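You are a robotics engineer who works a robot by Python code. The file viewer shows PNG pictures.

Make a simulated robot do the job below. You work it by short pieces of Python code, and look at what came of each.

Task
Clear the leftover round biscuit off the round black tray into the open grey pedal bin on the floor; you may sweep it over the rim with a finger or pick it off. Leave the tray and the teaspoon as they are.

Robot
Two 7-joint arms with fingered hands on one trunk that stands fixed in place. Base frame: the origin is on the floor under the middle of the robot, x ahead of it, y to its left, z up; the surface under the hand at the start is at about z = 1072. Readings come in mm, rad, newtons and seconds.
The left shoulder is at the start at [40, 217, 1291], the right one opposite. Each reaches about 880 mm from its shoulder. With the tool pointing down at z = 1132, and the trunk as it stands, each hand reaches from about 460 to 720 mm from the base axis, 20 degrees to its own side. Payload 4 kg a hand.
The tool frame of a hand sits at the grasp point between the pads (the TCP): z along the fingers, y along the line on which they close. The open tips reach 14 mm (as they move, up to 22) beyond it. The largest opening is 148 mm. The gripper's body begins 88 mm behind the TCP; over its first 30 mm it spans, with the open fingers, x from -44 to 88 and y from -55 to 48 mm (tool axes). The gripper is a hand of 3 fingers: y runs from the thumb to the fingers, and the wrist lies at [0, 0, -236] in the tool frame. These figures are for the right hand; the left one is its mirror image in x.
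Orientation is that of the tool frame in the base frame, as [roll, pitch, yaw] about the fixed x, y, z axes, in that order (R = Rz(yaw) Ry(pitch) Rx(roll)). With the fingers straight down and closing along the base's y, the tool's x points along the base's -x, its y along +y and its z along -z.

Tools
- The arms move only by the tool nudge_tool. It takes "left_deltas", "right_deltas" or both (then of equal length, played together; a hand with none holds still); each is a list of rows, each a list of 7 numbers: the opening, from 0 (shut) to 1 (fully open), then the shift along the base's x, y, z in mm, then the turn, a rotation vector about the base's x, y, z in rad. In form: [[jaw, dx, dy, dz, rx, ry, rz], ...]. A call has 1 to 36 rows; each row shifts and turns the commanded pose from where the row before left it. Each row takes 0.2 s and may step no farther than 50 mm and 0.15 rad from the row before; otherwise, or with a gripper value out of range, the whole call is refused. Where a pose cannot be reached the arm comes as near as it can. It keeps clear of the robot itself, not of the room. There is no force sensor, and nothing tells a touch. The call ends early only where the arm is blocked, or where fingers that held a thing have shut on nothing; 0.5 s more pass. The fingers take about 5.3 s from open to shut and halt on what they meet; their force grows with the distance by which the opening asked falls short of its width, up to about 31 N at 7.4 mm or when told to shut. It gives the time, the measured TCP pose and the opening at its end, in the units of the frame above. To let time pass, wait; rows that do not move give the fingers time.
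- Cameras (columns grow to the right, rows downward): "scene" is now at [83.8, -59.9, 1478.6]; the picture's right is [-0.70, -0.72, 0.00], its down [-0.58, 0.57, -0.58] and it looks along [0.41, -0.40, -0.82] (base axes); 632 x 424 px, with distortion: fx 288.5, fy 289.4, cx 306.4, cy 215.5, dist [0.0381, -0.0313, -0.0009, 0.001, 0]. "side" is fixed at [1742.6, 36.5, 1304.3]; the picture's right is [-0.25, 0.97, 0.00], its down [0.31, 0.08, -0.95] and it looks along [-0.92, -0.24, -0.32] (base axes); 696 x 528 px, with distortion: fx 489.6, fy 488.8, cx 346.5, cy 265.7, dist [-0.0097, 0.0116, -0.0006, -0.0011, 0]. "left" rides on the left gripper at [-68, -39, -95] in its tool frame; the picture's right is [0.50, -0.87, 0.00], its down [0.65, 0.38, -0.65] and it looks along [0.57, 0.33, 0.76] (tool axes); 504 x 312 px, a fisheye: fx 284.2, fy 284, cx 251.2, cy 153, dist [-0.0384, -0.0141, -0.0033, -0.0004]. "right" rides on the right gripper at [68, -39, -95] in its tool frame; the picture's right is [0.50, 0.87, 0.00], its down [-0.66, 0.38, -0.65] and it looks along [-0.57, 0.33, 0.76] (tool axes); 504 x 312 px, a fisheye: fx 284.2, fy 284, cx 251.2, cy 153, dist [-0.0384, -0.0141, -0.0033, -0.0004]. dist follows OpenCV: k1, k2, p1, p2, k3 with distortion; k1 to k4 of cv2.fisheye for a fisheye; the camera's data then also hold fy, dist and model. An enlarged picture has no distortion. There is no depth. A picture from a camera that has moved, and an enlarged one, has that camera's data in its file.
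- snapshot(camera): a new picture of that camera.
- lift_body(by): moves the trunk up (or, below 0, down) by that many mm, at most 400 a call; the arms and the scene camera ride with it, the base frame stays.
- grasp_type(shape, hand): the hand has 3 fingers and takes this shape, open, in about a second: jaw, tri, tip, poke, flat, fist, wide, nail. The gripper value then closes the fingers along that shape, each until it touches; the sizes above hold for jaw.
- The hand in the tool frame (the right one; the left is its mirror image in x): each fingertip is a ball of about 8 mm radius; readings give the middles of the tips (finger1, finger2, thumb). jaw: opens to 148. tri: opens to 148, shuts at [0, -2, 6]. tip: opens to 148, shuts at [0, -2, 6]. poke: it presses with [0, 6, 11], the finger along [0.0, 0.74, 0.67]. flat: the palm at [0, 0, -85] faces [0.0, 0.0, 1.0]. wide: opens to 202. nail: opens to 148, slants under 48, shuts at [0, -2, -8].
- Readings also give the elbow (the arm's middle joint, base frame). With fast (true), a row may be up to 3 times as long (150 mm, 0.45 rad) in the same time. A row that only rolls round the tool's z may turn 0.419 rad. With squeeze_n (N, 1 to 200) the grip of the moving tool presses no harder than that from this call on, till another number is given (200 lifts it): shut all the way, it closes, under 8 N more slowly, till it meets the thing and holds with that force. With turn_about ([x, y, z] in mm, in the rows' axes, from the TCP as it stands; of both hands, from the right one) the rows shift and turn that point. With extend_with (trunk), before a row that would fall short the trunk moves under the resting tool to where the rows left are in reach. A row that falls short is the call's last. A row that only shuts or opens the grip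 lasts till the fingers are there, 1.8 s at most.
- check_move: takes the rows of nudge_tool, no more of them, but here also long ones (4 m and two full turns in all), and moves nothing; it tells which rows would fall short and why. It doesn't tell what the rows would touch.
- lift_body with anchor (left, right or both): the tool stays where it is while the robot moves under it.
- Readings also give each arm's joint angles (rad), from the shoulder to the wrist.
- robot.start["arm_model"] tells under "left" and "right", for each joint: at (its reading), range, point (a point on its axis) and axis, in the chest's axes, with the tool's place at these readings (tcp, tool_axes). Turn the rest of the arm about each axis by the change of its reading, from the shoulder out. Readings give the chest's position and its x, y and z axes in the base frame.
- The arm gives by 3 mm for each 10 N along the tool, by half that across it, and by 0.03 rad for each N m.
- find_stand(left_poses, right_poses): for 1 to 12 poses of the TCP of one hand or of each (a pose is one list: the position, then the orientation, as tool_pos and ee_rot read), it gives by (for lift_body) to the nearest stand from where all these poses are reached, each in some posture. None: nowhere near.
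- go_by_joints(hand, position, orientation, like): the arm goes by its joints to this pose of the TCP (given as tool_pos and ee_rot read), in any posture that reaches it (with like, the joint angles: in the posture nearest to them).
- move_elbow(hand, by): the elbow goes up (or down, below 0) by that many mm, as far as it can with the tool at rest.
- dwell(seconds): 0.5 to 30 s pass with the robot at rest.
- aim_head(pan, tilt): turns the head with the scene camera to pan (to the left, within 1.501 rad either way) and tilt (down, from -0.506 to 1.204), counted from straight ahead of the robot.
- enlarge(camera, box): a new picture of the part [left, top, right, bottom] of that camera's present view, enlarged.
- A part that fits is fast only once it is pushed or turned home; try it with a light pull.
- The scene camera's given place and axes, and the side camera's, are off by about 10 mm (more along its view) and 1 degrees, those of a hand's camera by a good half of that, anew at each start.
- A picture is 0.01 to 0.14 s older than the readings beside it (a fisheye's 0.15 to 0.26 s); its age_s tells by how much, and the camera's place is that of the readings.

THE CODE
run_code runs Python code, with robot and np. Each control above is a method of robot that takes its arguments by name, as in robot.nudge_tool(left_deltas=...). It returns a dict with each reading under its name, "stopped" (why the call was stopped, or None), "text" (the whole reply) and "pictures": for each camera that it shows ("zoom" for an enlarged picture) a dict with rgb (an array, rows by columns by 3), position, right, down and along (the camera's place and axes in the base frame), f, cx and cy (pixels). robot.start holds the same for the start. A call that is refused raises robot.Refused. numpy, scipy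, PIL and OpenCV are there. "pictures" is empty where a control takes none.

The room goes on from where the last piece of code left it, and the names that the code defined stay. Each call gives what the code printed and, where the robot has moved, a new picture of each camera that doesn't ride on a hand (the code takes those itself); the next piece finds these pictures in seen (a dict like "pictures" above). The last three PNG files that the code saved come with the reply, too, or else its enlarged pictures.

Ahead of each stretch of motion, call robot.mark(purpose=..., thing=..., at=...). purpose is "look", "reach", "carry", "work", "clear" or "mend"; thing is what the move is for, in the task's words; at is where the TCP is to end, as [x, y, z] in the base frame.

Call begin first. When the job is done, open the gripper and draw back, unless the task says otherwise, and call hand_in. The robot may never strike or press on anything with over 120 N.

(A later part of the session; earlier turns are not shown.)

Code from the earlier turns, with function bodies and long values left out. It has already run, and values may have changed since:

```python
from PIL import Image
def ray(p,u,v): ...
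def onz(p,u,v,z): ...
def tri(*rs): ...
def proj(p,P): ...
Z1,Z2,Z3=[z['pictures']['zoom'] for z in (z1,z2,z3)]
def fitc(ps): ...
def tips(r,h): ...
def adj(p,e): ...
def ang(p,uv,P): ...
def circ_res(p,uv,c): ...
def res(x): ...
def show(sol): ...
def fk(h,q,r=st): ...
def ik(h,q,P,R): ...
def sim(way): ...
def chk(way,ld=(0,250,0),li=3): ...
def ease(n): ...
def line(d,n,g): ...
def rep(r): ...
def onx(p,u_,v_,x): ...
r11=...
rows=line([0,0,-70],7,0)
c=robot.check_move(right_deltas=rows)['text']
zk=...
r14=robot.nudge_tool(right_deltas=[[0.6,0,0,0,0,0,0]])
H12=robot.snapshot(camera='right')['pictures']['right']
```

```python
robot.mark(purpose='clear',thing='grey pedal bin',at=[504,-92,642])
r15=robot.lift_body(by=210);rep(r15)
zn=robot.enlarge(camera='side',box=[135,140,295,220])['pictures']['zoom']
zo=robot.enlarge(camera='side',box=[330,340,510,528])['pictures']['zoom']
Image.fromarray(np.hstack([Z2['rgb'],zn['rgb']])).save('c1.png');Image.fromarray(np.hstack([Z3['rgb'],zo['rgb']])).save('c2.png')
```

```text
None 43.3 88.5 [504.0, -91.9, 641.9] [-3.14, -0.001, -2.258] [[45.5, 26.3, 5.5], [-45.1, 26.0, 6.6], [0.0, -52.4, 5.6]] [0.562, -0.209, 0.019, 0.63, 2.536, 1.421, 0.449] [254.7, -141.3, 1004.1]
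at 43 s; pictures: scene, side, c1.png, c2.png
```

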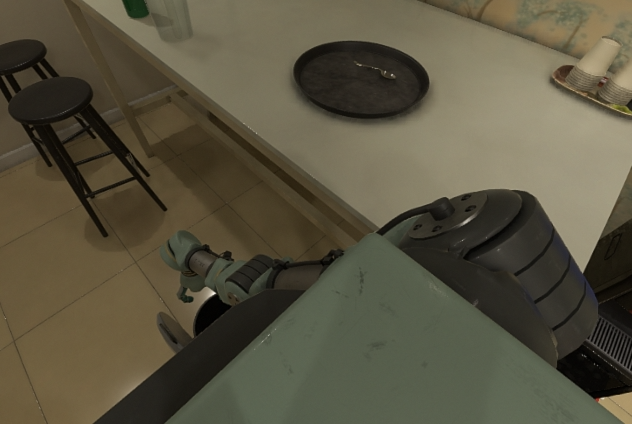

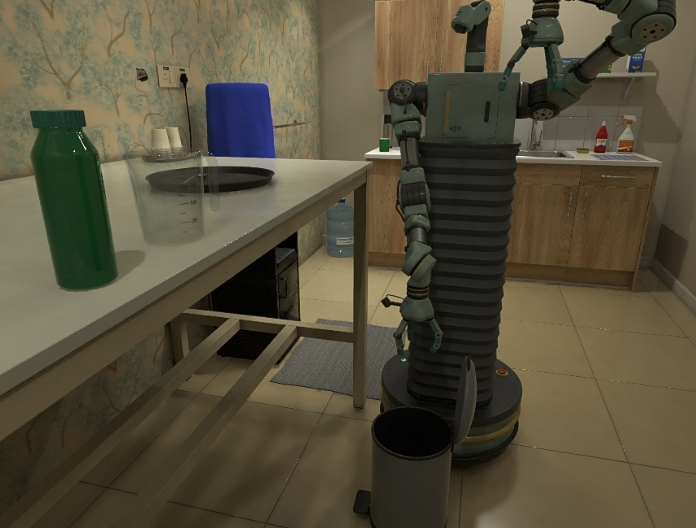

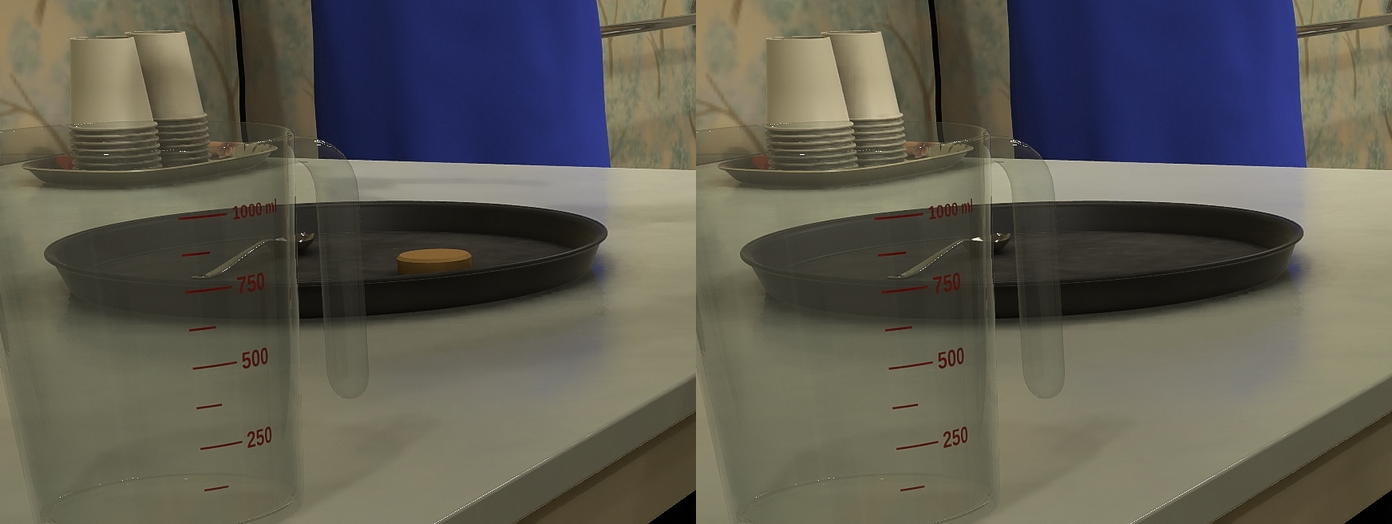

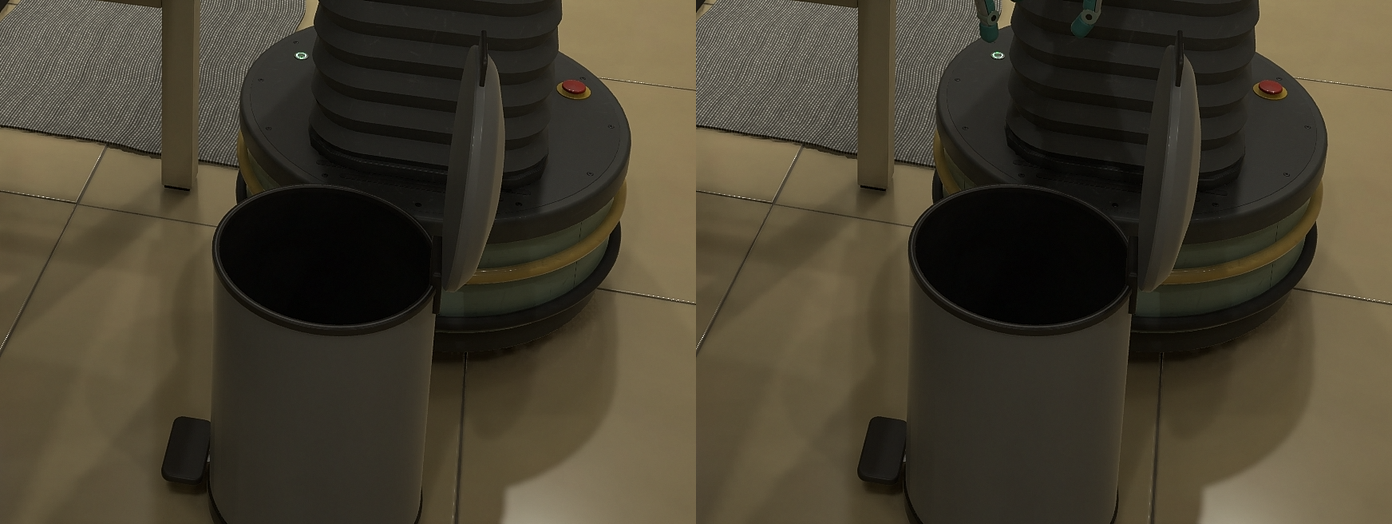

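Request:
hand_in()

```text
Handed in.
```

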